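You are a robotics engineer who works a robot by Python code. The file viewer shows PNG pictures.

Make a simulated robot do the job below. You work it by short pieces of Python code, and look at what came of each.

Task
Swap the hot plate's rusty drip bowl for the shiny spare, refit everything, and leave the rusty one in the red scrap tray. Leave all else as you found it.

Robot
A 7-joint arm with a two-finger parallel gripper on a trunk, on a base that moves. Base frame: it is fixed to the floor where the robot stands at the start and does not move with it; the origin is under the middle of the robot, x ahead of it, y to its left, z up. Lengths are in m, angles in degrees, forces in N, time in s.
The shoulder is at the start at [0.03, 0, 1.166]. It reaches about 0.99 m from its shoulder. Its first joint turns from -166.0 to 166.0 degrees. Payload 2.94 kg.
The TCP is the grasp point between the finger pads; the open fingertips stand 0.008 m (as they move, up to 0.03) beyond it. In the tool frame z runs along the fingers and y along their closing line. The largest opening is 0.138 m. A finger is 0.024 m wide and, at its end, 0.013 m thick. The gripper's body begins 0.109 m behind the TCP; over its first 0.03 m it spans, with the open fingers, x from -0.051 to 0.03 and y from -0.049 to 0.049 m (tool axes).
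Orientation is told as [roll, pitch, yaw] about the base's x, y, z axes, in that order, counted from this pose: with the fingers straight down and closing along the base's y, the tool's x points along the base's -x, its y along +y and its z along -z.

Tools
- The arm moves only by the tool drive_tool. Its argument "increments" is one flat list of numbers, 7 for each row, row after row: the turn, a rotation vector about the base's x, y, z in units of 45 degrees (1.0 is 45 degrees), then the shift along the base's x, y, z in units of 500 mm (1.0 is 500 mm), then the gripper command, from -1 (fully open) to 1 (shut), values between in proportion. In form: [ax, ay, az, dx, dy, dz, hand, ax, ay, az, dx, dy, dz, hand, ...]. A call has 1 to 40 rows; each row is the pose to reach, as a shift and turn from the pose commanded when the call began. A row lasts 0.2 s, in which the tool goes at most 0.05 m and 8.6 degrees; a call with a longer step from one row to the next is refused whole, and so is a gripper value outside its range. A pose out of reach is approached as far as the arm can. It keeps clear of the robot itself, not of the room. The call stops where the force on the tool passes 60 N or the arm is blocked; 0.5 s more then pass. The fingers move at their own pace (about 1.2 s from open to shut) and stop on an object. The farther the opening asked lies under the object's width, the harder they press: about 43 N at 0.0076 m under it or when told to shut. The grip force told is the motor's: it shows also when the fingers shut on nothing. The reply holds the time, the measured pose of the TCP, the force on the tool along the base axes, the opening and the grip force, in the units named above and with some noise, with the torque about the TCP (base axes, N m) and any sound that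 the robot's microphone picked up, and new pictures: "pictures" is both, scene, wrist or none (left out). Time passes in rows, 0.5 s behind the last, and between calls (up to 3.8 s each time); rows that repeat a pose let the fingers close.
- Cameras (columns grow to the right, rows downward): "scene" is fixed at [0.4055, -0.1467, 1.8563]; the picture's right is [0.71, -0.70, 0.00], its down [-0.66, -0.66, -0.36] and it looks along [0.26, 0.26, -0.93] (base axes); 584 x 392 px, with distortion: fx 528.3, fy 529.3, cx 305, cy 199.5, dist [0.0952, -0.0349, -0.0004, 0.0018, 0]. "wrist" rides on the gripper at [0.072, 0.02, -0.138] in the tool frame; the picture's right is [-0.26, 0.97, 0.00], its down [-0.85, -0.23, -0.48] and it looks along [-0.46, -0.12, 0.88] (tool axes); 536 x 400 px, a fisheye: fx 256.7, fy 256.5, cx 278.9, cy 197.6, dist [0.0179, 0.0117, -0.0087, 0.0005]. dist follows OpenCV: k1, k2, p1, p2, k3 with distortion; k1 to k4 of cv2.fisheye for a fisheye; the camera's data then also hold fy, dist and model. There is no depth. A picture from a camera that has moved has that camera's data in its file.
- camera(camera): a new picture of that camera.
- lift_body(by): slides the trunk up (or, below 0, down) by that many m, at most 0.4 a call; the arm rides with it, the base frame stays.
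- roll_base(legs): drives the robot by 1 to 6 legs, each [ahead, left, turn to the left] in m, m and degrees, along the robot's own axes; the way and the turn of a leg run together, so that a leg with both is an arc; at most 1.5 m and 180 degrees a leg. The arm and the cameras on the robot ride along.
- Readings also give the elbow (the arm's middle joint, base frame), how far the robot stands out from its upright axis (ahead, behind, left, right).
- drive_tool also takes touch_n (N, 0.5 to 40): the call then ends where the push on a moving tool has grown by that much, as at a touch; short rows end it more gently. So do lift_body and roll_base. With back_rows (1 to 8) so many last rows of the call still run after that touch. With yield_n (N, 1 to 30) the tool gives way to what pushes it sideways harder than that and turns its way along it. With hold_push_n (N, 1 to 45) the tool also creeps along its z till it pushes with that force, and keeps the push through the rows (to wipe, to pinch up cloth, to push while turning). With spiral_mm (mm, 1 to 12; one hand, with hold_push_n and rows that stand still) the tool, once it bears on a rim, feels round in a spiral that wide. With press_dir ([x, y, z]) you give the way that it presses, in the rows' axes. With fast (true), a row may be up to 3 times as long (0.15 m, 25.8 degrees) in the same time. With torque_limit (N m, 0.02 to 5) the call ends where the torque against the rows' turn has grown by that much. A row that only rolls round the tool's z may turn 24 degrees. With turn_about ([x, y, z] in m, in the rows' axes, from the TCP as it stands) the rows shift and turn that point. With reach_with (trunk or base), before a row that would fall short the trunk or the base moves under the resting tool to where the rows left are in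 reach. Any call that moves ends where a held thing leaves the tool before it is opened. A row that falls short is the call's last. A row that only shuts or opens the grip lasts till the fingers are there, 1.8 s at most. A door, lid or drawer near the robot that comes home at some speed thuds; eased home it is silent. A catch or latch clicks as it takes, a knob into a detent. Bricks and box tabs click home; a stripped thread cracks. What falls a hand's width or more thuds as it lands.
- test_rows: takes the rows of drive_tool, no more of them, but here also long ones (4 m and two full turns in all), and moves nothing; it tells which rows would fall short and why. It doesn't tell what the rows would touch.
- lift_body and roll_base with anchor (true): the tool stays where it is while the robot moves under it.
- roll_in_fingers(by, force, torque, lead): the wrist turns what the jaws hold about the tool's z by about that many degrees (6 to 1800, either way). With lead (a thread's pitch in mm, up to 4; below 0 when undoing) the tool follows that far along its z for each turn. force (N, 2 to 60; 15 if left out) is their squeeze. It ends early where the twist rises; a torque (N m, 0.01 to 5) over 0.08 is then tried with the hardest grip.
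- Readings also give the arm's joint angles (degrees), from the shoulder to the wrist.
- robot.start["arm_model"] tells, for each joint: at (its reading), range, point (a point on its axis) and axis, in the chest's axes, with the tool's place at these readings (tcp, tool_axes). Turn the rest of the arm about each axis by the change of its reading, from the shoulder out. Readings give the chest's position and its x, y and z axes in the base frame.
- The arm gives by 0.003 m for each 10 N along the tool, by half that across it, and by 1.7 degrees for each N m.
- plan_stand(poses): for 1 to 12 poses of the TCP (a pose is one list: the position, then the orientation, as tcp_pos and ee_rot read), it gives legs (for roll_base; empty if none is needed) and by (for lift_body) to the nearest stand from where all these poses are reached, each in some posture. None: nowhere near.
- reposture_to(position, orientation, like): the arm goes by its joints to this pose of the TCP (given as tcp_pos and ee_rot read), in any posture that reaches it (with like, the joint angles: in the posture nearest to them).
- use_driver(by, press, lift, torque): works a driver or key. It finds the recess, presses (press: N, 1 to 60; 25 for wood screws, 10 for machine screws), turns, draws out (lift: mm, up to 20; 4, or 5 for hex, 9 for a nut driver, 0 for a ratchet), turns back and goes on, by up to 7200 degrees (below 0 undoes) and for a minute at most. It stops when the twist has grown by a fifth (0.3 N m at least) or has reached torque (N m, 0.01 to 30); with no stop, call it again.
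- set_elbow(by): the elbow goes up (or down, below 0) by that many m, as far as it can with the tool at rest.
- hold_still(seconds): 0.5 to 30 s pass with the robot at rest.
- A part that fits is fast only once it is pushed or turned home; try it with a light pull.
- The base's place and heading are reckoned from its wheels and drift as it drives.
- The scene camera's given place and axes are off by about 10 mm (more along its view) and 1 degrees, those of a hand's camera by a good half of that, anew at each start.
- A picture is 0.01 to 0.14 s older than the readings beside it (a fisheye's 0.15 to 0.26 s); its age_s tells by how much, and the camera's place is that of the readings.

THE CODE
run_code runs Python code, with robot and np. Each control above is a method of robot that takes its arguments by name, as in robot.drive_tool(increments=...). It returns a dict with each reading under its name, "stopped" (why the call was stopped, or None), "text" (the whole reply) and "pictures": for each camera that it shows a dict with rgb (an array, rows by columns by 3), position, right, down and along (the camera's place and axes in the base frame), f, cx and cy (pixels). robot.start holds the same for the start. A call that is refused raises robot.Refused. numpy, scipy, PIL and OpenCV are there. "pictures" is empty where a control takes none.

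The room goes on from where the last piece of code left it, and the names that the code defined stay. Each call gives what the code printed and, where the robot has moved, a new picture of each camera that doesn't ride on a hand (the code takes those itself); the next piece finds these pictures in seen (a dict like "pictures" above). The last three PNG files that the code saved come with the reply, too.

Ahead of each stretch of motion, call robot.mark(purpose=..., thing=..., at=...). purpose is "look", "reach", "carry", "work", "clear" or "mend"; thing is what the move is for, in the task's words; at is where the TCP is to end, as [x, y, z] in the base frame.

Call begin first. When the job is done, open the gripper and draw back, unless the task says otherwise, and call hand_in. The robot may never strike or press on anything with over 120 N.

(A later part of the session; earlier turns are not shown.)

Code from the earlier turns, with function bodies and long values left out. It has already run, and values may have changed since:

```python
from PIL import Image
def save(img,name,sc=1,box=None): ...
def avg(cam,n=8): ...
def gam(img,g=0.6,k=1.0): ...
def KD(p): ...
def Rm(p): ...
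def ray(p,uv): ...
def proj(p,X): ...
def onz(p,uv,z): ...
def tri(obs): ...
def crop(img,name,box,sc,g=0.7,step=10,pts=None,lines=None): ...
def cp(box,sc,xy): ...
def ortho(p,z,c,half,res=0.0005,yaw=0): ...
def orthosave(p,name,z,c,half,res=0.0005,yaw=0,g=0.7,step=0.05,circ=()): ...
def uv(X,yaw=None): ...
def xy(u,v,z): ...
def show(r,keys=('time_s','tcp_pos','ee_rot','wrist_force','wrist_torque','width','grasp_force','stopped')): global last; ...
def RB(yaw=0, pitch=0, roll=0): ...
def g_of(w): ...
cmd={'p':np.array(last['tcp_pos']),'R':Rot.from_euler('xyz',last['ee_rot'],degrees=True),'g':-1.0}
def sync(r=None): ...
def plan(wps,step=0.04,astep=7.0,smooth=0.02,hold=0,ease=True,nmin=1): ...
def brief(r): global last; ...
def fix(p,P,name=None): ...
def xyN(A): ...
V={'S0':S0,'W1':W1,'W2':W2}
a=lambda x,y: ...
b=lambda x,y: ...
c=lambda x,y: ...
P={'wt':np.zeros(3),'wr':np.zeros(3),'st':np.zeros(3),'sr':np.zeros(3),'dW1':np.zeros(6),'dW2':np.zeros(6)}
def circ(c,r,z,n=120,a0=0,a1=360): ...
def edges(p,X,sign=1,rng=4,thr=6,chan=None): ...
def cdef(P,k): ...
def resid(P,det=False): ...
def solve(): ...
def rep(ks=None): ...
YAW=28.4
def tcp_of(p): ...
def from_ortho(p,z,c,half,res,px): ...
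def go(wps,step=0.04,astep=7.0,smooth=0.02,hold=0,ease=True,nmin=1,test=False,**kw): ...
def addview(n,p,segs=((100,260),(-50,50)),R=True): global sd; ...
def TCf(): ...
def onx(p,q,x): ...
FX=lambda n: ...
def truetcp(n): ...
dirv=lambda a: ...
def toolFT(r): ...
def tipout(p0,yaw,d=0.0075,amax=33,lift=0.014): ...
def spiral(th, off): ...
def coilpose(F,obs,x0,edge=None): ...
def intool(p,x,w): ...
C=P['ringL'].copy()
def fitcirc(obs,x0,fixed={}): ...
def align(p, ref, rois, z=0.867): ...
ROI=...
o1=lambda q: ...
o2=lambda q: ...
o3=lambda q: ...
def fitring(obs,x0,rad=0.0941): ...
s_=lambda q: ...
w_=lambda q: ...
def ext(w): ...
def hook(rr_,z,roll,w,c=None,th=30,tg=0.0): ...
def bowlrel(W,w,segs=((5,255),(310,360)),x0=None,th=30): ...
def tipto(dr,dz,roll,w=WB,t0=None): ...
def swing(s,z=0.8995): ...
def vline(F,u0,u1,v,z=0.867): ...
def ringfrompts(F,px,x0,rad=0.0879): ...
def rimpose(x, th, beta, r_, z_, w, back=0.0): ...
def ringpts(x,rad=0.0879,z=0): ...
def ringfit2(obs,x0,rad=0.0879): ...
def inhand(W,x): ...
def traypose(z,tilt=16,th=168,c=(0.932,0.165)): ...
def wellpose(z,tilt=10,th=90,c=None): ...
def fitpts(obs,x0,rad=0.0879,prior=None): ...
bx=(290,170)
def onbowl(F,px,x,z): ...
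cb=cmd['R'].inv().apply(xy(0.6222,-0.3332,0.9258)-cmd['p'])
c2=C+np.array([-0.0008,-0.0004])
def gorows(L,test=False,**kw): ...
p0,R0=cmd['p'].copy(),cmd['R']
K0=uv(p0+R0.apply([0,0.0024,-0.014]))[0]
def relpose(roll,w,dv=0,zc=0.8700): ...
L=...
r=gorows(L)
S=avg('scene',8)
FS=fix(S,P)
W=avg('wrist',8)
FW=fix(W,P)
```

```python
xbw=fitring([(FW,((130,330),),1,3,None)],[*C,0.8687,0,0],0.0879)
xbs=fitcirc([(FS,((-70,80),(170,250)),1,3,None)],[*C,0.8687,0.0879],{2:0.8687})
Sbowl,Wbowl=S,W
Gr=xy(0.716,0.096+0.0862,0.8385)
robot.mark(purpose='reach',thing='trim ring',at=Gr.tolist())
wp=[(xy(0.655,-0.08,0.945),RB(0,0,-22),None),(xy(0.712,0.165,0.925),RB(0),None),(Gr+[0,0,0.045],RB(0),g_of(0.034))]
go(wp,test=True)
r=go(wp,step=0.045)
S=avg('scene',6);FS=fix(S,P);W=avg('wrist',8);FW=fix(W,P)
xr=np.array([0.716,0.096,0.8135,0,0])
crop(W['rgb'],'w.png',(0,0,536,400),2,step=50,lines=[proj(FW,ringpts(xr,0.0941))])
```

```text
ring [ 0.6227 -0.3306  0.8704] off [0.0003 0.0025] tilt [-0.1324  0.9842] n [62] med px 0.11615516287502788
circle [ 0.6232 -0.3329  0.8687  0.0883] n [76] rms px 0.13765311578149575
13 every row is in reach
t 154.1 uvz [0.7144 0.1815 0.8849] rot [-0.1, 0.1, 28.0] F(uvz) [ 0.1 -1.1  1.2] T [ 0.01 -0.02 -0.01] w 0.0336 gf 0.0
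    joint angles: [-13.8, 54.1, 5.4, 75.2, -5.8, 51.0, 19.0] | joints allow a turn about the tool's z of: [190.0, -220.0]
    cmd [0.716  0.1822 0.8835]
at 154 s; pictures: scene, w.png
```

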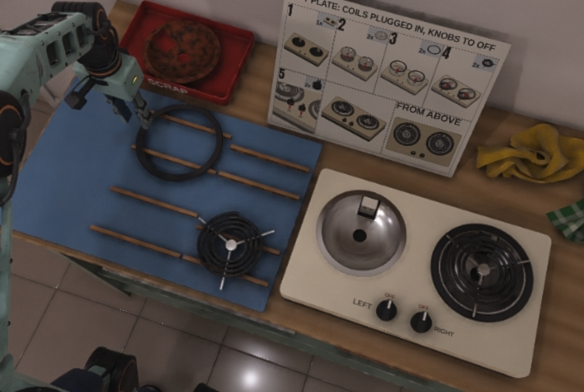

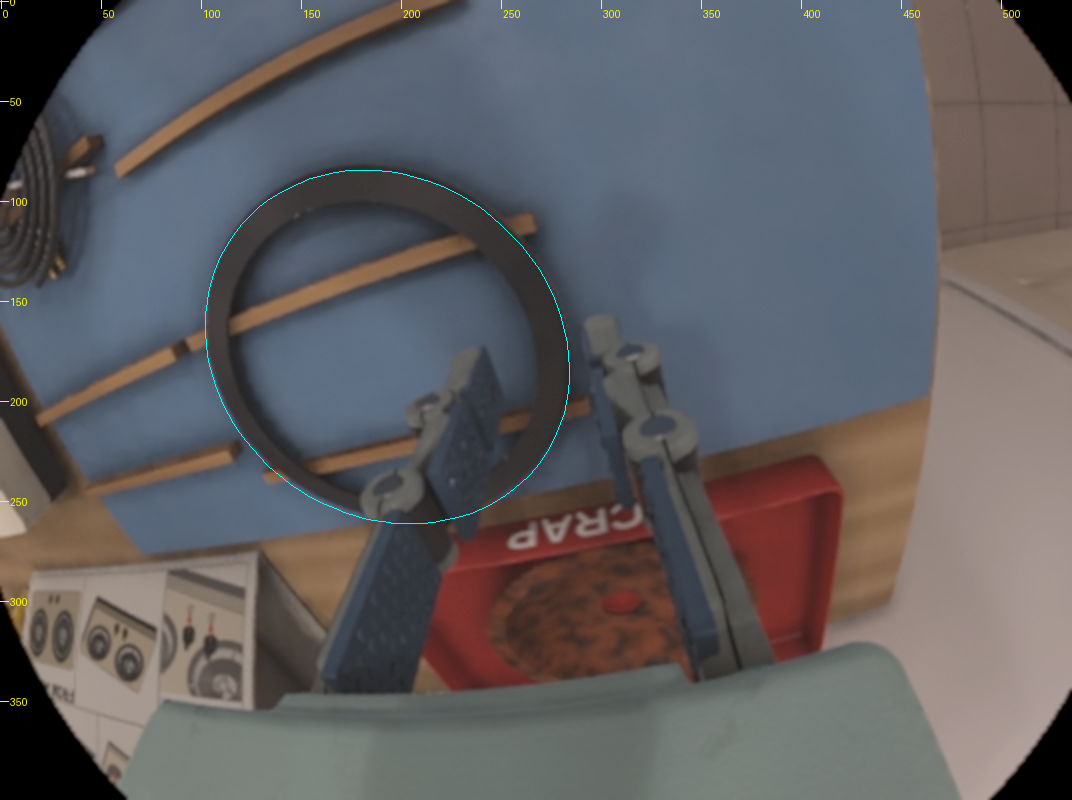

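```python
print(uv(tcp_of(W)[0]))
ch=(-1,0,1.)
xo=fitcirc([(FW,((60,350),),1,2,ch)],[0.716,0.096,0.8135,0.0941],{3:0.0941})
xi=fitcirc([(FW,((60,350),),-1,2,ch)],[0.716,0.096,0.8155,0.079],{3:0.079})
crop(W['rgb'],'w.png',(90,70,330,280),4.5,step=20,lines=[proj(FW,circ(xo[:2],xo[3],xo[2])),proj(FW,circ(xi[:2],xi[3],xi[2]))])
```

```text
[[0.7142 0.1823 0.8858]]
circle [0.7141 0.0971 0.8123 0.0941] n [78] rms px 0.25316568004193624
circle [0.7143 0.0964 0.8126 0.079 ] n [43] rms px 0.4494424828648736
at 154 s; pictures: w.png
```

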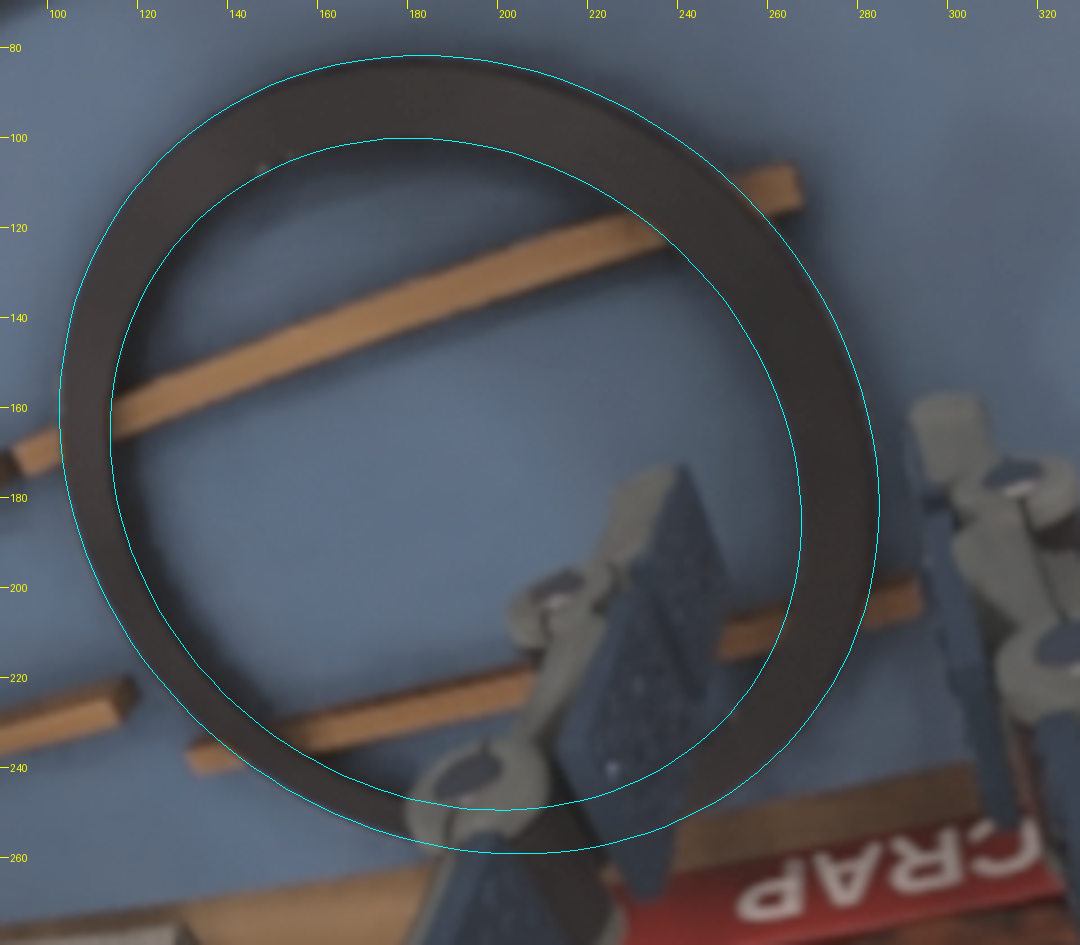

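```python
Gr=xy(0.7148,0.0968+0.0862,0.8385)
r=go([(Gr,RB(0),g_of(0.028))],step=0.014)
if abs(r['tcp_pos'][2]-0.8388)>0.0015: print('z off')
r=go([(None,None,g_of(0.0085))],hold=1)
W=avg('wrist',8);FW=fix(W,P);print(uv(tcp_of(W)[0]))
crop(W['rgb'],'w.png',(0,0,536,400),2,step=50,lines=[proj(FW,circ(xo[:2],xo[3],xo[2]))])
```

```text
t 155.5 uvz [0.7158 0.1835 0.8374] rot [-0.1, 0.1, 28.0] F(uvz) [ 0.5 -1.   0.5] T [ 0.02 -0.01  0.05] w 0.0276 gf 0.1
    joint angles: [-14.0, 59.0, 5.0, 74.1, -6.0, 47.2, 19.1] | joints allow a turn about the tool's z of: [190.0, -220.0]
    cmd [0.7148 0.183  0.8385]
t 156.9 uvz [0.7159 0.1836 0.8375] rot [0.0, 0.0, 28.0] F(uvz) [ 0.4 -0.3  0.8] T [ 0.02 -0.05 -0.02] w 0.0164 gf 33.2
    mean force: [-0.06, 0.05, 0.23] | joint angles: [-14.0, 58.9, 5.1, 74.3, -6.0, 47.0, 19.1] | joints allow a turn about the tool's z of: [190.0, -220.0]
    cmd [0.7148 0.183  0.8385]
[[0.7151 0.1814 0.8393]]
at 157 s; pictures: scene, w.png
```

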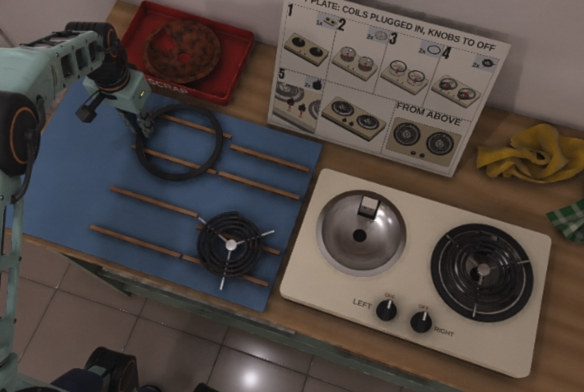

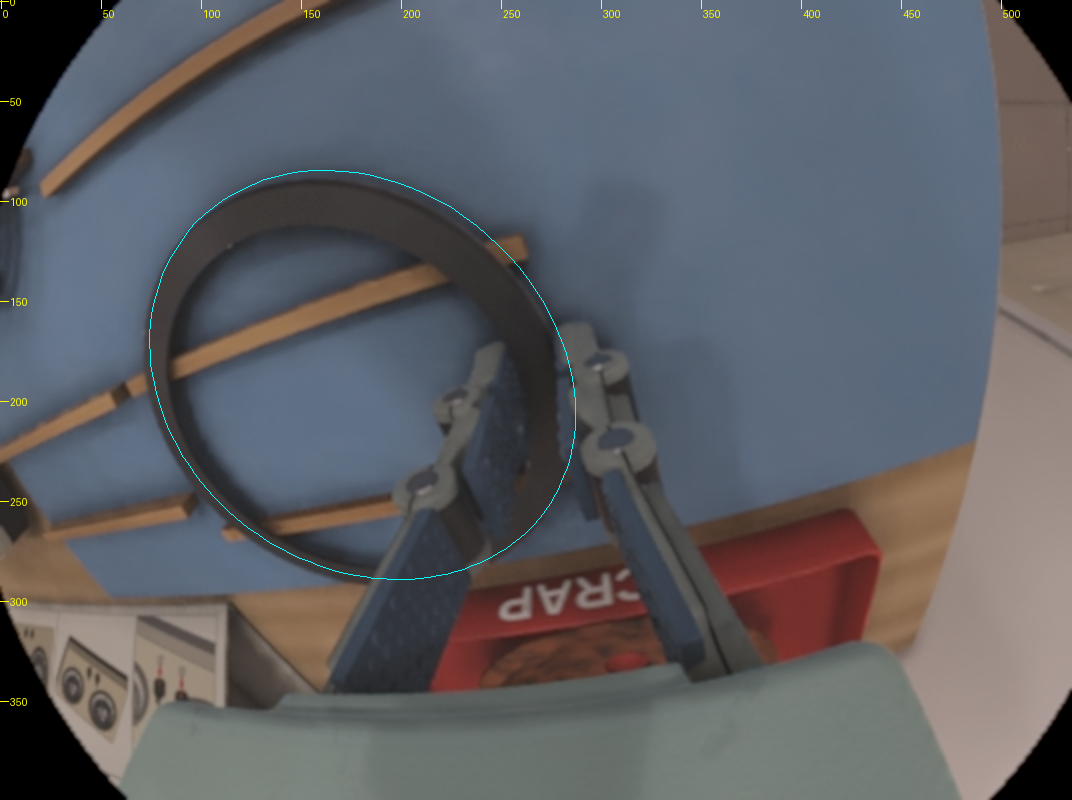

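```python
def avg(cam,n=8):
    ps=[robot.camera(camera=cam)['pictures'][cam] for _ in range(n)]
    p=dict(ps[-1]); p['f32']=np.mean([q['rgb'].astype(np.float32) for q in ps],0); p['rgb']=np.clip(p['f32'],0,255).astype(np.uint8)
    p['sd']=np.std([q['position'] for q in ps],0)
    for k in('position','right','down','along'): p[k]=np.mean([q[k] for q in ps],0)
    return p
B=np.array([0.6230,-0.3328])
Gp=xy(B[0],B[1]+0.0862,0.9005)
robot.mark(purpose='carry',thing='trim ring',at=Gp.tolist())
r=go([(cmd['p']+[0,0,0.06],),(xy(0.68,0.02,0.935),),(Gp+xy(0,0.02,0.033),),(Gp+[0,0,0.016],)],step=0.03)
S=avg('scene',8);FS=fix(S,P);W=avg('wrist',8);FW=fix(W,P);print(W['sd'],uv(tcp_of(W)[0]))
xr=np.array([*B,0.9165-0.026,0,0])
crop(W['rgb'],'w.png',(0,0,536,400),2,step=50,lines=[proj(FW,ringpts(xr,0.0941))])
crop(S['rgb'],'s0.png',(290,170,430,300),7,step=10,lines=[proj(FS,ringpts(xr,0.0941))])
```

```text
t 161.1 uvz [ 0.6244 -0.2467  0.9158] rot [0.0, 0.1, 28.0] F(uvz) [-0.2 -0.6 -1.1] T [ 0.06 -0.03  0.05] w 0.0164 gf 33.1
    joint angles: [31.5, 45.4, 6.6, 86.7, -6.3, 48.3, -24.3] | joints allow a turn about the tool's z of: [240.0, -180.0]
    cmd [ 0.623  -0.2466  0.9165]
[0. 0. 0.] [[ 0.6245 -0.2472  0.9159]]
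at 161 s; pictures: scene, w.png, s0.png
```

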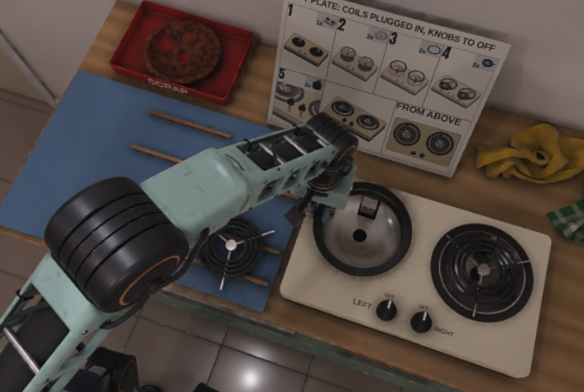

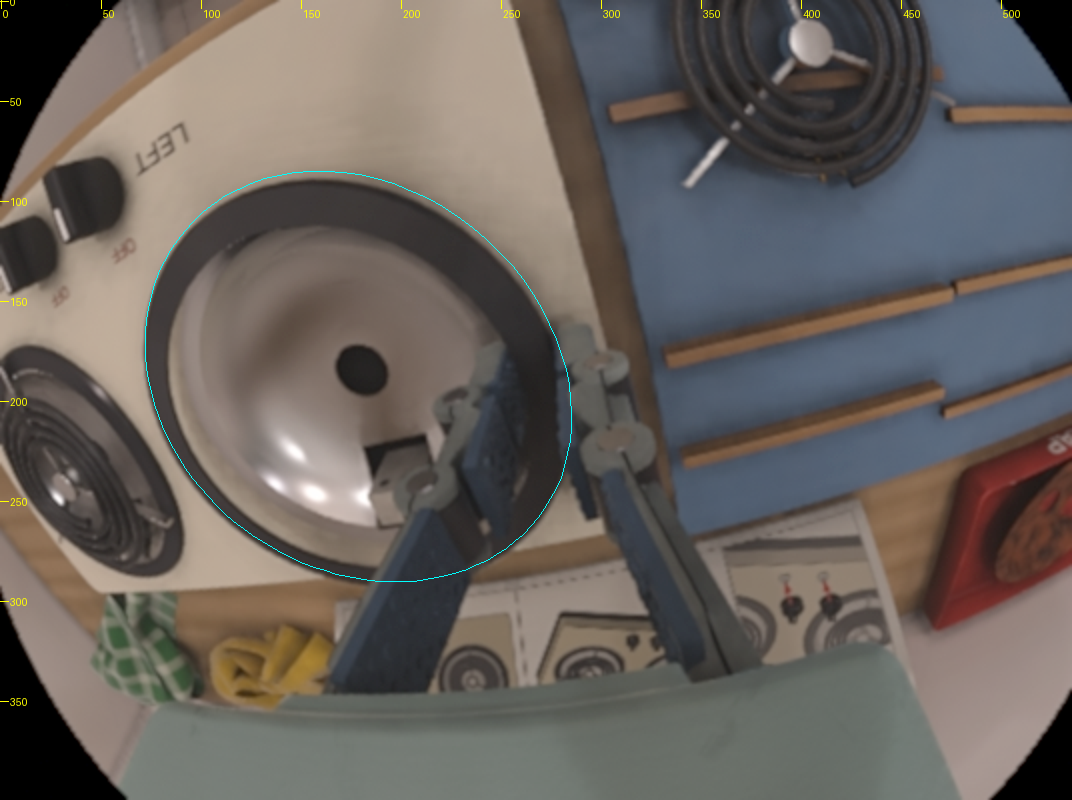

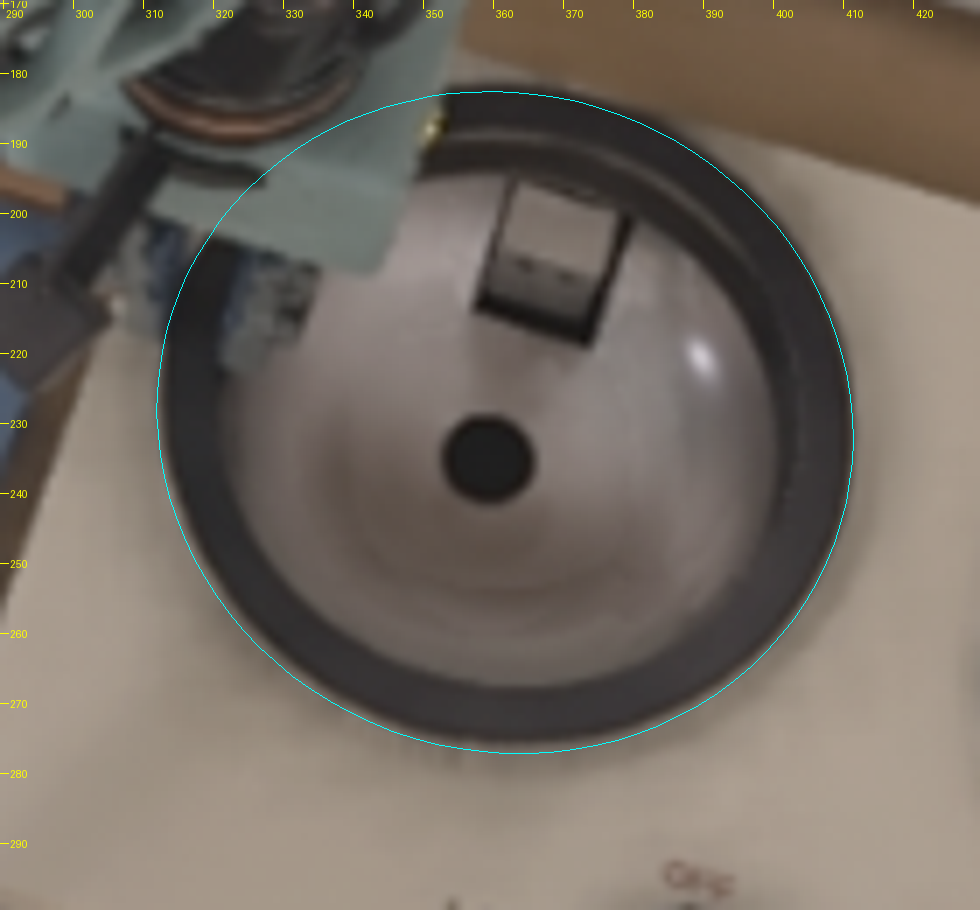

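```python
FA=align(W,FX('W23'),ROI)
xw=fitring([(FA,((110,350),),1,5,None)],[B[0]+0.003,B[1],0.888,0,0],0.0941)
xs_=fitcirc([(FS,((120,360),),1,4,None)],[B[0]+0.003,B[1],xw[2]+0.001,0.0941],{2:xw[2]+0.001})
xj=fitring([(FA,((110,350),),1,5,None),(FS,((120,360),),1,4,None)],xw,0.0941)
h,e=tri([(FA,(180.5,184.2)),(FS,cp(bx,7,(489,460)))]);print('hole',uv(h),e)
```

```text
align [-0.0005  0.0039  0.001  -0.004   0.0055 -0.0001] tcp [ 0.625  -0.2437  0.9165]
ring [ 0.6255 -0.3302  0.8925] off [0.0032 0.0029] tilt [-0.3442  0.4907] n [77] med px 0.11821055565614087
circle [ 0.6243 -0.3329  0.8935  0.0939] n [80] rms px 0.18997435670634583
ring [ 0.625  -0.3326  0.8906] off [0.0026 0.0005] tilt [-0.4418 -0.3796] n [75, 80] med px 0.10887746182893338
hole [[ 0.6234 -0.3332  0.8439]] [0.0005234864207644327, 0.0005234864207645432]
at 161 s; pictures: none, as the robot has not moved
```

```python
Gp=xy(B[0]-0.0017,B[1]+0.0860,0.8995)
r=go([(Gp+[0,0,0.008],),(Gp,)],step=0.004,smooth=0,touch_n=3)
S=avg('scene',8);FS=fix(S,P)
zr=r['tcp_pos'][2]-0.025
xs_=fitcirc([(FS,((120,360),),1,4,None)],[*B,zr,0.0941],{2:zr})
crop(S['rgb'],'s0.png',(290,170,430,300),7,step=10,lines=[proj(FS,circ(B,0.0941,zr))])
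```

```text
t 162.6 uvz [ 0.6219 -0.2466  0.901 ] rot [-0.1, 0.0, 28.0] F(uvz) [0.1 0.5 1.9] T [0.01 0.03 0.  ] w 0.0164 gf 33.1
    joint angles: [31.4, 46.7, 6.4, 87.4, -6.5, 46.2, -24.2] | joints allow a turn about the tool's z of: [240.0, -180.0]
    cmd [ 0.6213 -0.2468  0.8995]
circle [ 0.6227 -0.3325  0.876   0.094 ] n [80] rms px 0.07528826710403126
at 163 s; pictures: scene, s0.png
```

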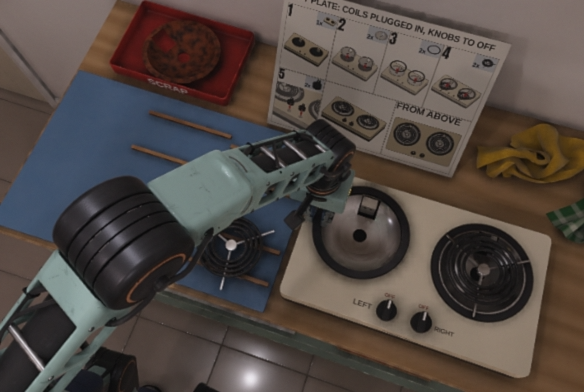

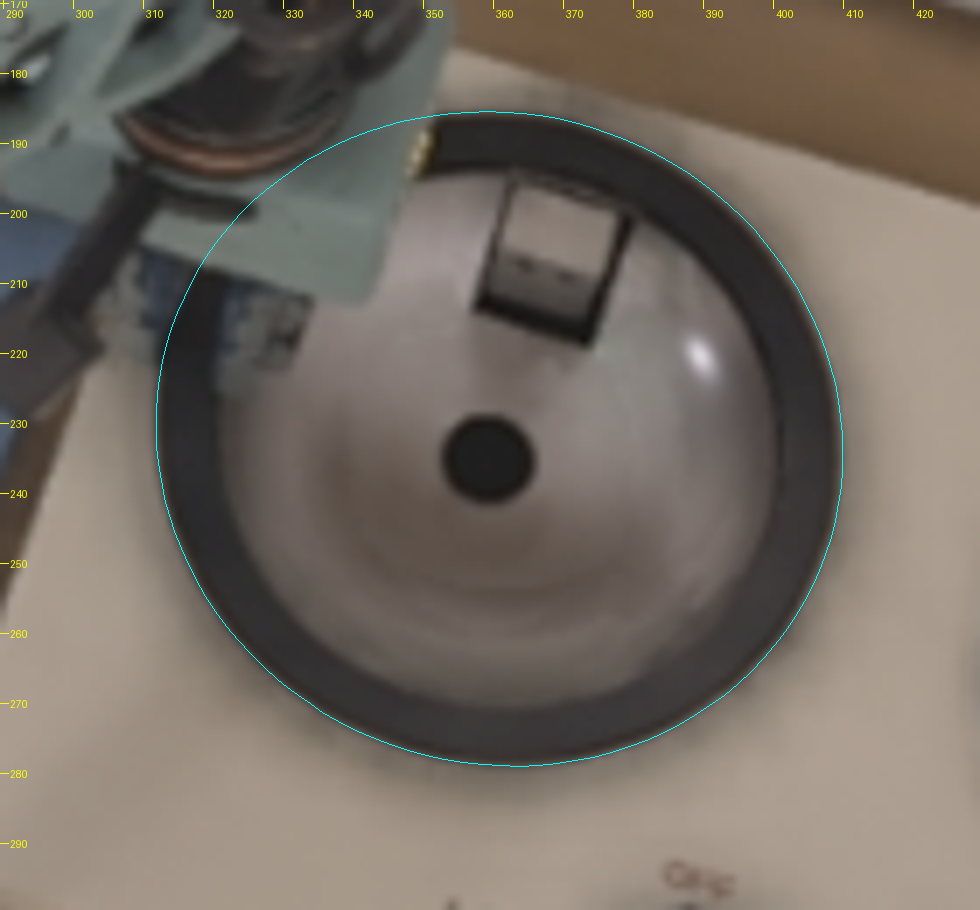

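```python
robot.mark(purpose='clear',thing='trim ring',at=(Gp+[0,0,0.03]).tolist())
r=gorows([(Gp+[0,0,0.001],cmd['R'],g_of(0.023)),(Gp+[0,0,0.001],cmd['R'],g_of(0.023)),(Gp+[0,0,0.002],cmd['R'],g_of(0.023)),(Gp+[0,0,0.009],cmd['R'],g_of(0.023)),(Gp+xy(-0.002,0.004,0.022),cmd['R'],g_of(0.023)),(Gp+xy(-0.008,0.014,0.03),cmd['R'],g_of(0.03))])
S=avg('scene',8);FS=fix(S,P);W=avg('wrist',8);FA=align(W,FX('W23'),ROI)
xw=fitring([(FA,((110,350),),1,5,None)],[*B,0.8677,0,0],0.0941)
xs_=fitcirc([(FS,((120,360),),1,4,None)],[*B,0.869,0.0941],{2:0.869})
xj=fitring([(FA,((110,350),),1,5,None),(FS,((120,360),),1,4,None)],xw,0.0941)
crop(W['rgb'],'w.png',(0,0,536,400),2,step=50)
crop(S['rgb'],'s0.png',(290,170,430,300),7,step=10)
```

```text
t 164.4 uvz [ 0.6142 -0.2316  0.9299] rot [-0.2, 0.0, 28.0] F(uvz) [0.6 0.  0.6] T [-0.01 -0.02  0.03] w 0.0302 gf 0.0
    joint angles: [30.8, 42.0, 6.6, 90.7, -6.2, 47.5, -23.4] | joints allow a turn about the tool's z of: [240.0, -180.0]
align [ 0.0005 -0.0013 -0.0021 -0.0021 -0.0044  0.0017] tcp [ 0.6136 -0.2339  0.9277]
ring [ 0.6225 -0.3331  0.8676] off [ 0.0001 -0.    ] tilt [-1.0944 -0.3065] n [76] med px 0.0934606611933333
circle [ 0.6231 -0.331   0.869   0.0942] n [80] rms px 0.07861619012565395
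ring [ 0.6228 -0.3312  0.8701] off [0.0004 0.0018] tilt [-0.4902  0.4044] n [76, 80] med px 0.10299156680596551
at 164 s; pictures: scene, w.png, s0.png
```

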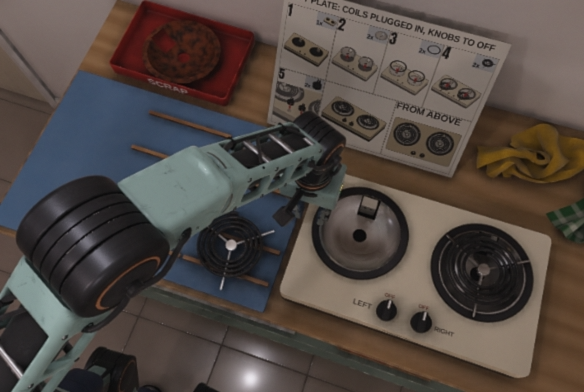

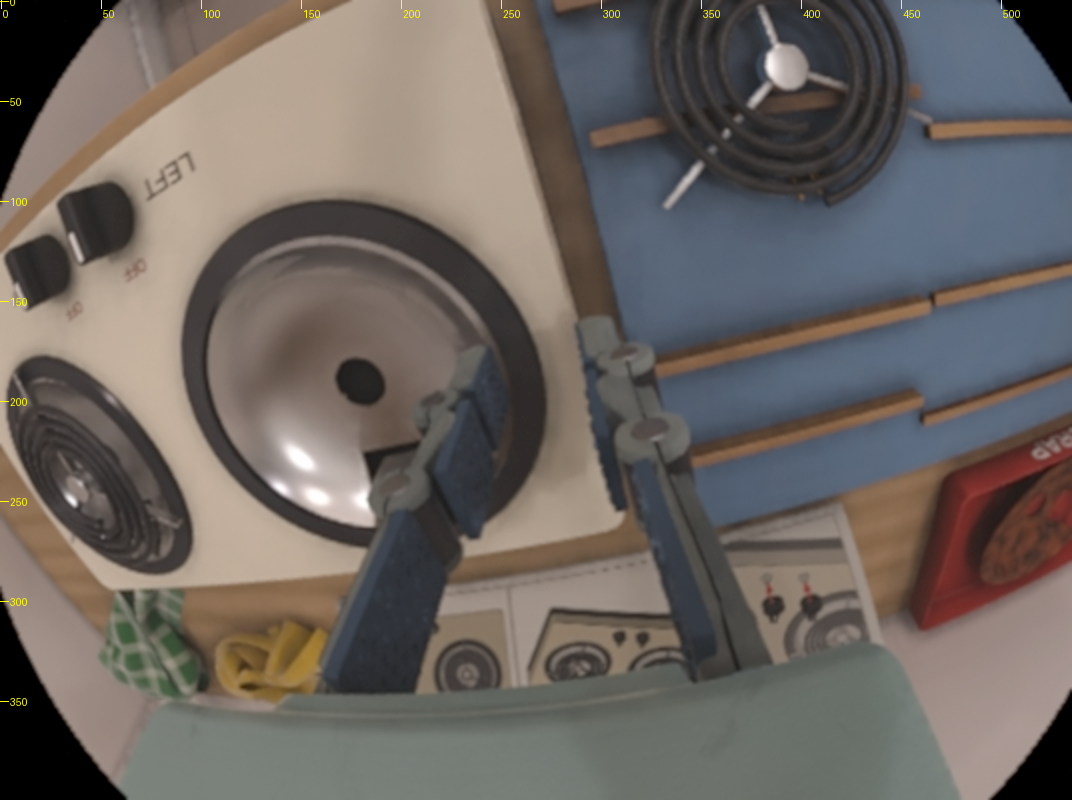

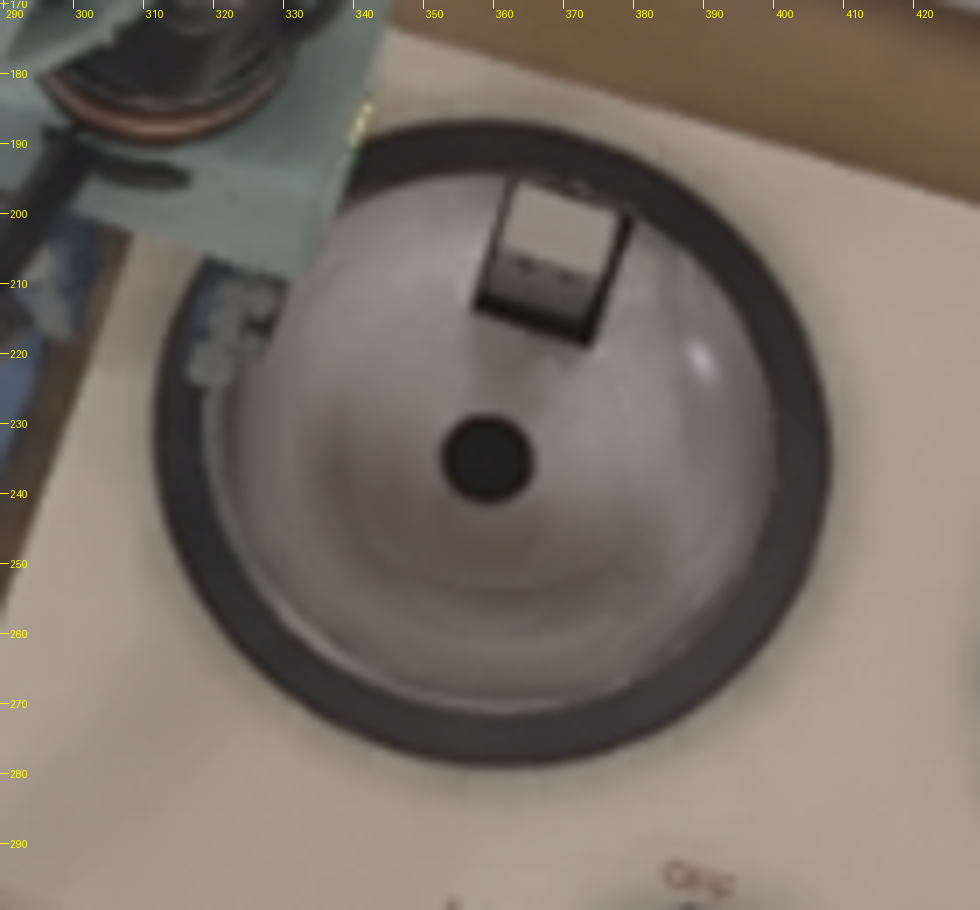

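```python
Wring,Sring=W,S
print(ROI)
for n in('W23','W24'):
    F=FX(n);print(n,uv(tcp_of(V[n])[0]),tcp_of(V[n])[1]);fitring([(F,((40,320),),1,5,None)],[*C,0.8677,0,0],0.0941)
F0=fix(V['S0'],P);print(V['S0']['position'],S['position'])
crop(W['rgb'],'w.png',(80,90,290,290),5,step=20,g=0.55)
crop(V['W24']['rgb'],'w0.png',(0,0,536,400),2,step=50,g=0.55)
```

```text
[(0.49, 0.525, -0.39, -0.352), (0.515, 0.54, -0.43, -0.395), (0.56, 0.68, -0.5, -0.465), (0.465, 0.54, -0.232, -0.212), (0.455, 0.475, -0.32, -0.23), (0.72, 0.74, -0.48, -0.37), (0.72, 0.74, -0.27, -0.22)]
W23 [[ 0.5802 -0.2607  0.9129]] [ 0.1118  0.0253 58.3098]
ring [ 0.6224 -0.3332  0.8677] off [ 0.     -0.0001] tilt [-0.0021  0.0065] n [93] med px 0.10345023795962671
W24 [[ 0.5799 -0.2589  0.9   ]] [ 0.0886  0.2083 58.3892]
ring [ 0.6224 -0.333   0.8677] off [0.     0.0001] tilt [-0.2281  0.1115] n [92] med px 0.09862667976914036
[ 0.4055 -0.1467  1.8563] [ 0.4055 -0.1467  1.8563]
at 164 s; pictures: w.png, w0.png
```

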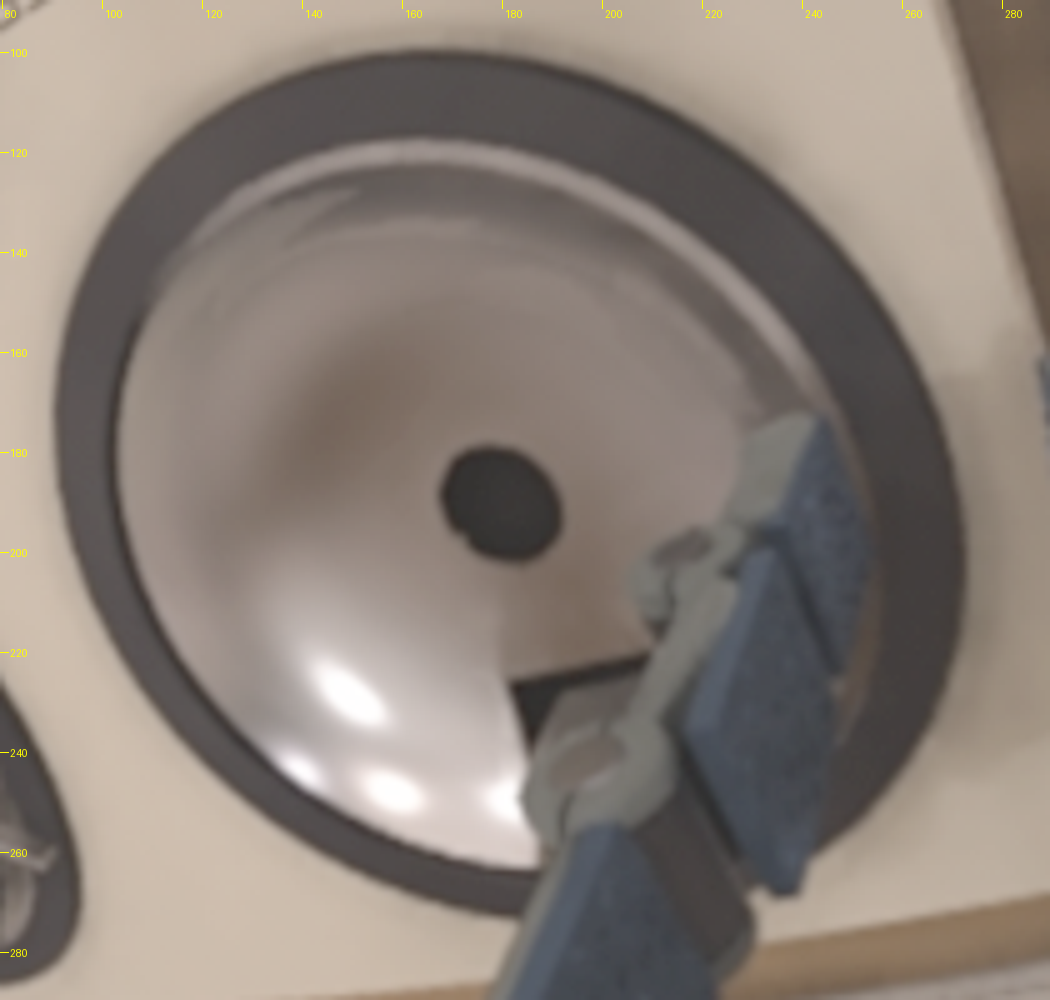

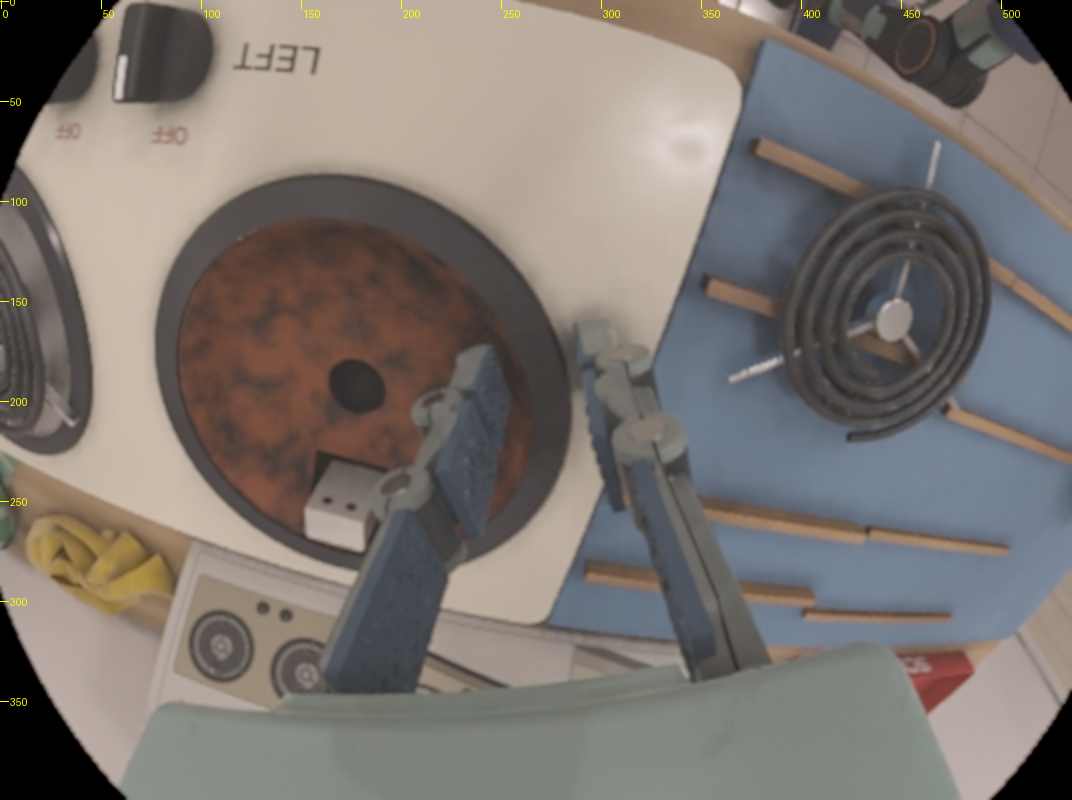

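```python
FW=fix(W,P)
for nm,F in(('raw',FW),('aligned',FA)):
    print(nm)
    a=fitring([(F,((50,350),),1,5,None)],[*B,0.8677,0,0],0.0941)
    b=fitring([(F,((125,235),),-1,4,None),(F,((262,350),),1,1.0,None)],[a[0],a[1],0.871,0,0],0.079)
    fitcirc([(F,((0,360),),1,5,None)],[*B,0.845,0.0135],{2:0.845})
    fitcirc([(F,((0,200),),1,5,None)],[0.6227,-0.567,0.869,0.0941],{2:0.869,3:0.0941})
F=FX('W24');fitcirc([(F,((0,360),),1,3,None)],[*B,0.845,0.0135],{2:0.845});fitcirc([(F,((0,130),),1,5,None)],[0.6227,-0.567,0.869,0.0941],{2:0.869,3:0.0941})
print('scene');fitcirc([(F0,((120,360),),1,4,None)],[*B,0.869,0.0941],{2:0.869});fitcirc([(FS,((120,360),),1,4,None)],[*B,0.869,0.0941],{2:0.869})
for s_ in(Sbowl,S): fitcirc([(fix(s_,P),((0,360),),1,3,None)],[*B,0.845,0.0135],{2:0.845})
```

```text
raw
ring [ 0.622  -0.3307  0.8695] off [-0.0004  0.0023] tilt [-0.7176 -0.0104] n [96] med px 0.08782780802855815
ring [ 0.6218 -0.3329  0.8692] off [-0.0006  0.0002] tilt [-1.0428 -1.0854] n [27, 23] med px 0.1436253409947461
circle [ 0.6221 -0.3321  0.845   0.0135] n [120] rms px 0.18220205833869227
circle [ 0.6206 -0.5634  0.869   0.0941] n [63] rms px 0.6584762449210427
aligned
ring [ 0.6226 -0.3328  0.8681] off [0.0002 0.0003] tilt [-0.947  -0.1698] n [96] med px 0.09314199273667015
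ring [ 0.6224 -0.3349  0.8679] off [ 0.     -0.0018] tilt [-1.2309 -1.2448] n [27, 23] med px 0.1253443195207316
circle [ 0.6223 -0.3335  0.845   0.0135] n [120] rms px 0.17916126640387287
circle [ 0.6212 -0.5645  0.869   0.0941] n [63] rms px 0.7319351259275237
circle [ 0.6218 -0.3331  0.845   0.0137] n [120] rms px 0.16457838930965168
circle [ 0.6202 -0.5649  0.869   0.0941] n [43] rms px 0.35291511784247703
scene
circle [ 0.6218 -0.3329  0.869   0.0938] n [80] rms px 0.07829429039358092
circle [ 0.6231 -0.331   0.869   0.0942] n [80] rms px 0.07861619012565395
circle [ 0.6237 -0.333   0.845   0.0135] n [120] rms px 0.07929604456398433
circle [ 0.6237 -0.3328  0.845   0.0134] n [120] rms px 0.06203697085058661
at 164 s; pictures: none, as the robot has not moved
```

```python
def prof(F,c):
    E=edges(F,circ(c,0.0941,0.869,240,0,358.5),1,3,5);X=uv(onz(F,E,0.867));d=X[:,:2]-c;rr=np.linalg.norm(d,axis=1);th=np.degrees(np.arctan2(d[:,1],d[:,0]))%360
    cam=uv(F['position'])[0];sl=((X[:,:2]-cam[:2])*d/rr[:,None]).sum(1)/(cam[2]-0.867);return th,rr,sl
def show(nm,F,c):
    th,rr,sl=prof(F,c);print(nm,' '.join('%d:%.1f(%.2f)'%(a,np.median(rr[m])*1e3,np.median(sl[m])) for a in range(90,360,30) for m in [np.abs(th-a)<10] if m.sum()>3))
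for n in('W23','W24','W15','W16'): show(n,FX(n),C)
show('S0',F0,C)
cn=C+np.array([0.0013,0.0019])
show('S',FS,cn);show('now al',FA,cn);show('now raw',FW,cn)
a=ortho(FA,0.867,xy(0.60,-0.36,0),(0.16,0.16),0.0003,YAW).astype(float).mean(2);b=ortho(FX('W23'),0.867,xy(0.60,-0.36,0),(0.16,0.16),0.0003,YAW).astype(float).mean(2)
a*=np.median(b)/np.median(a)
Image.fromarray(np.clip(np.stack([a,b,b],-1)*1.3,0,255).astype(np.uint8)).save('o.png')
```

```text
W23 90:94.2(0.19) 120:93.8(-0.08) 150:93.9(-0.20) 180:93.9(-0.13) 210:94.3(0.12) 240:94.6(0.47) 270:94.8(0.83) 300:95.1(1.11) 330:95.2(1.22)
W24 90:94.4(0.21) 120:94.0(-0.11) 150:94.0(-0.22) 180:93.9(-0.13) 210:94.3(0.13) 240:94.5(0.51) 270:94.9(0.91) 300:95.3(1.21) 330:95.2(1.33)
W15 90:94.3(0.39) 120:93.1(-0.02) 150:94.2(-0.18) 180:93.9(-0.20) 210:94.2(-0.02) 240:94.5(0.30) 270:94.5(0.69) 300:94.9(1.03) 330:95.0(1.25)
W16 90:94.4(0.41) 120:94.8(-0.04) 150:94.3(-0.18) 180:94.2(-0.20) 210:94.2(-0.02) 240:94.4(0.30) 270:94.5(0.69) 300:94.9(1.04) 330:95.2(1.25)
S0 90:94.4(0.09) 120:94.1(-0.08) 150:93.9(-0.20) 180:94.0(-0.24) 210:94.0(-0.19) 240:93.8(-0.07) 270:93.7(0.10) 300:93.9(0.27) 330:94.0(0.39)
S 90:94.3(0.10) 120:94.1(-0.08) 150:94.3(-0.20) 180:94.4(-0.24) 210:94.3(-0.20) 240:94.1(-0.07) 270:94.2(0.10) 300:94.3(0.27) 330:94.4(0.39)
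now al 90:92.5(-0.15) 120:93.3(-0.27) 150:94.2(-0.19) 180:95.2(0.06) 210:96.5(0.43) 240:97.7(0.82) 270:98.7(1.12) 300:98.1(1.24) 330:96.4(1.16)
now raw 90:94.2(-0.15) 120:95.0(-0.27) 150:95.4(-0.19) 180:95.9(0.06) 210:96.7(0.43) 240:97.3(0.82) 270:97.7(1.11) 300:97.1(1.23) 330:95.8(1.15)
at 164 s; pictures: o.png
```

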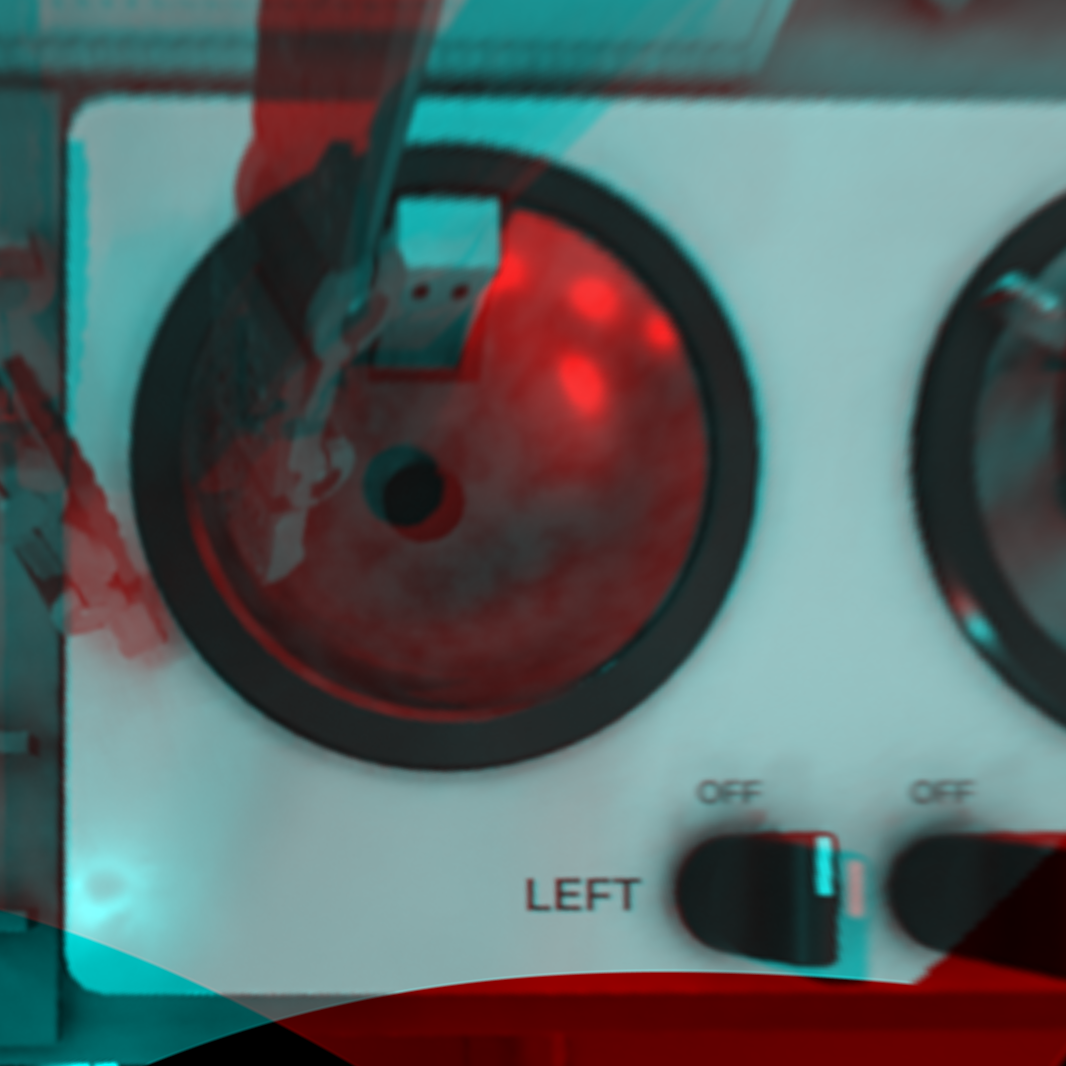

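```python
e_=xy(0.6222,-0.2541,0.9000)
robot.mark(purpose='work',thing='trim ring, nudged home over the flange',at=e_.tolist())
r=go([(xy(0.6222,-0.2475,0.914),),(xy(0.6222,-0.248,0.9000),)],step=0.01,smooth=0.004)
r=go([(e_,)],step=0.002,touch_n=5)
S=avg('scene',8);FS=fix(S,P);W=avg('wrist',8);FA=align(W,FX('W23'),ROI)
xs_=fitcirc([(FS,((120,360),),1,4,None)],[*B,0.869,0.0941],{2:0.869});fitcirc([(FS,((0,360),),1,3,None)],[*B,0.845,0.0135],{2:0.845})
show('al',FA,C);show('S',FS,C)
xw=fitring([(FA,((110,350),),1,5,None)],[*B,0.8677,0,0],0.0941)
crop(W['rgb'],'w.png',(60,70,320,300),4,step=20,g=0.55)
```

```text
t 165.9 uvz [ 0.6223 -0.2474  0.9001] rot [-0.1, 0.1, 28.0] F(uvz) [ 0.5 -0.4  0.9] T [-0.01  0.03 -0.01] w 0.0302 gf 0.1
    joint angles: [31.3, 47.0, 6.2, 86.9, -6.4, 46.4, -24.3] | joints allow a turn about the tool's z of: [240.0, -180.0]
    cmd [ 0.6222 -0.248   0.9   ]
t 167.1 uvz [ 0.6236 -0.2529  0.8996] rot [0.0, 0.0, 28.0] F(uvz) [0.6 0.6 2. ] T [ 0.06 -0.01  0.01] w 0.0302 gf 0.8
    joint angles: [31.9, 47.4, 6.3, 86.1, -6.3, 46.8, -24.9] | joints allow a turn about the tool's z of: [240.0, -180.0]
    cmd [ 0.6222 -0.2541  0.9   ]
align [-0.0011  0.0016 -0.0014 -0.0077 -0.0033  0.0028] tcp [ 0.6233 -0.252   0.8981]
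circle [ 0.6231 -0.3317  0.869   0.0942] n [80] rms px 0.07926423012593119
circle [ 0.6237 -0.3328  0.845   0.0134] n [120] rms px 0.06129045733107928
al 90:95.3(-0.07) 120:95.3(-0.19) 150:94.7(-0.12) 180:94.3(0.14) 210:94.5(0.51) 240:95.8(0.90) 270:97.1(1.21) 300:97.6(1.33) 330:97.0(1.27)
S 90:96.5(0.10) 120:94.6(-0.08) 150:93.7(-0.20) 180:93.0(-0.24) 210:92.6(-0.20) 240:92.4(-0.07) 270:92.9(0.10) 300:93.9(0.27) 330:94.9(0.39)
ring [ 0.6224 -0.3317  0.8684] off [0.     0.0013] tilt [-1.3389 -0.169 ] n [74] med px 0.09158968396602901
at 167 s; pictures: scene, w.png
```

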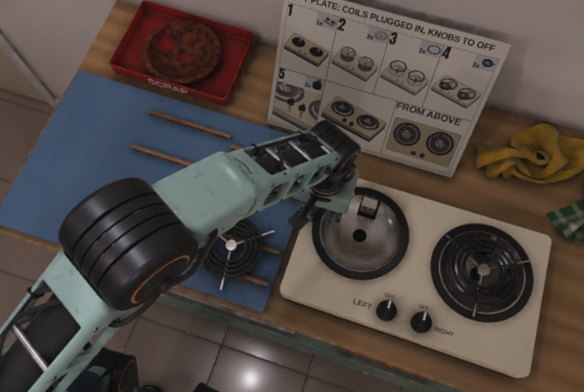

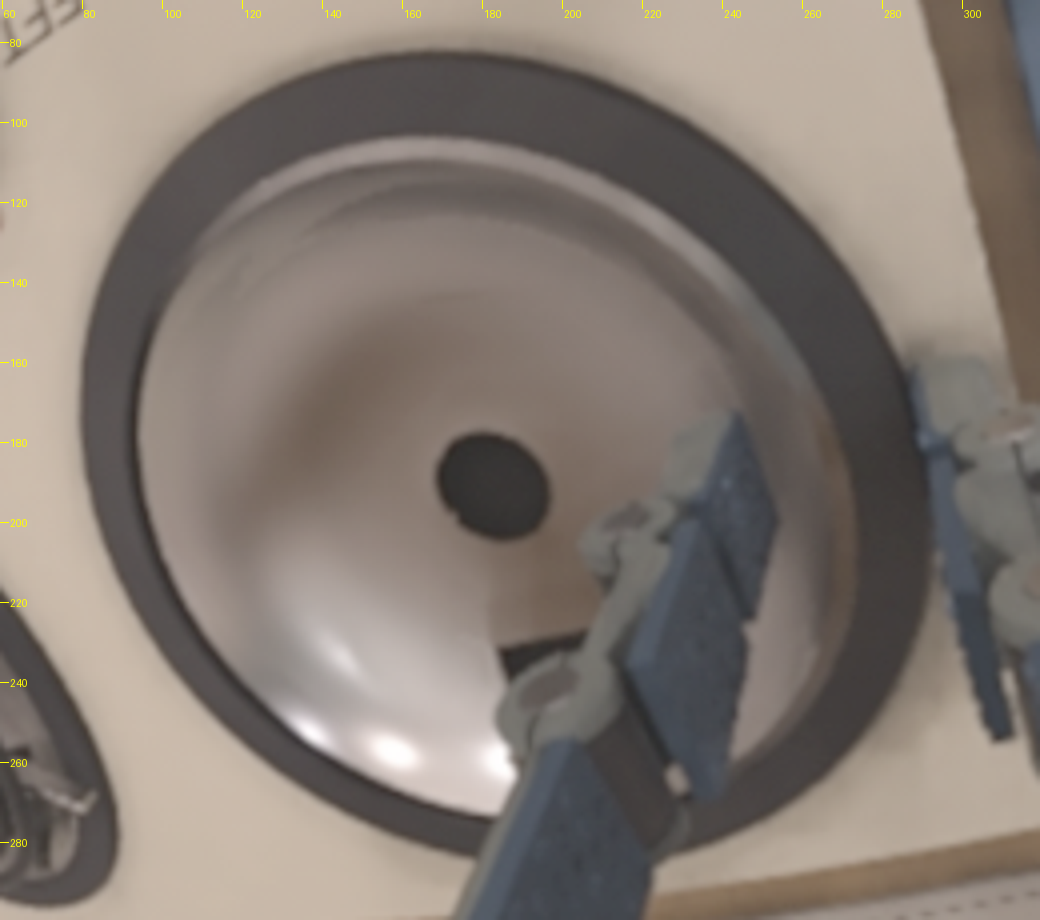

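```python
def ringcheck():
    global S,W,FS,FA
    S=avg('scene',8);FS=fix(S,P);W=avg('wrist',8);FA=align(W,FX('W23'),ROI)
    fitcirc([(FS,((120,360),),1,4,None)],[*B,0.869,0.0941],{2:0.869});fitcirc([(FS,((0,360),),1,3,None)],[*B,0.845,0.0135],{2:0.845})
    show('al',FA,C);show('S',FS,C)
    fitring([(FA,((110,350),),1,5,None)],[*B,0.8677,0,0],0.0941);fitring([(fix(W,P),((110,350),),1,5,None)],[*B,0.8677,0,0],0.0941)
    crop(W['rgb'],'w.png',(60,70,320,300),4,step=20,g=0.55)
Wn1=W
r=go([(xy(0.6220,-0.2556,0.9005),)],nmin=2,touch_n=5)
ringcheck()
```

```text
t 167.9 uvz [ 0.6221 -0.2561  0.9   ] rot [-0.1, 0.1, 28.0] F(uvz) [0.2 0.4 0.7] T [ 0.01  0.02 -0.04] w 0.0302 gf 0.0
    joint angles: [32.0, 47.3, 6.2, 86.2, -6.4, 46.7, -25.0] | joints allow a turn about the tool's z of: [240.0, -180.0]
    cmd [ 0.622  -0.2556  0.9005]
align [-0.0009  0.0021 -0.0025 -0.0059 -0.0015  0.0025] tcp [ 0.6219 -0.2545  0.8982]
circle [ 0.6227 -0.3338  0.869   0.0938] n [80] rms px 0.07322830148748424
circle [ 0.6236 -0.3329  0.845   0.0134] n [120] rms px 0.06270667324337154
al 90:92.8(-0.08) 120:93.2(-0.20) 150:93.4(-0.13) 180:94.1(0.13) 210:94.9(0.50) 240:95.9(0.89) 270:96.8(1.19) 300:96.6(1.32) 330:95.8(1.26)
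S 90:94.1(0.09) 120:92.8(-0.08) 150:92.8(-0.20) 180:93.0(-0.24) 210:93.7(-0.20) 240:94.2(-0.07) 270:94.7(0.10) 300:95.1(0.27) 330:95.3(0.39)
ring [ 0.6225 -0.3341  0.8674] off [ 0.0001 -0.0011] tilt [-0.5271  0.032 ] n [74] med px 0.09464225960385633
ring [ 0.6223 -0.3356  0.8693] off [-0.0001 -0.0026] tilt [-0.2064 -0.0773] n [74] med px 0.09899516978314411
at 168 s; pictures: scene, w.png
```

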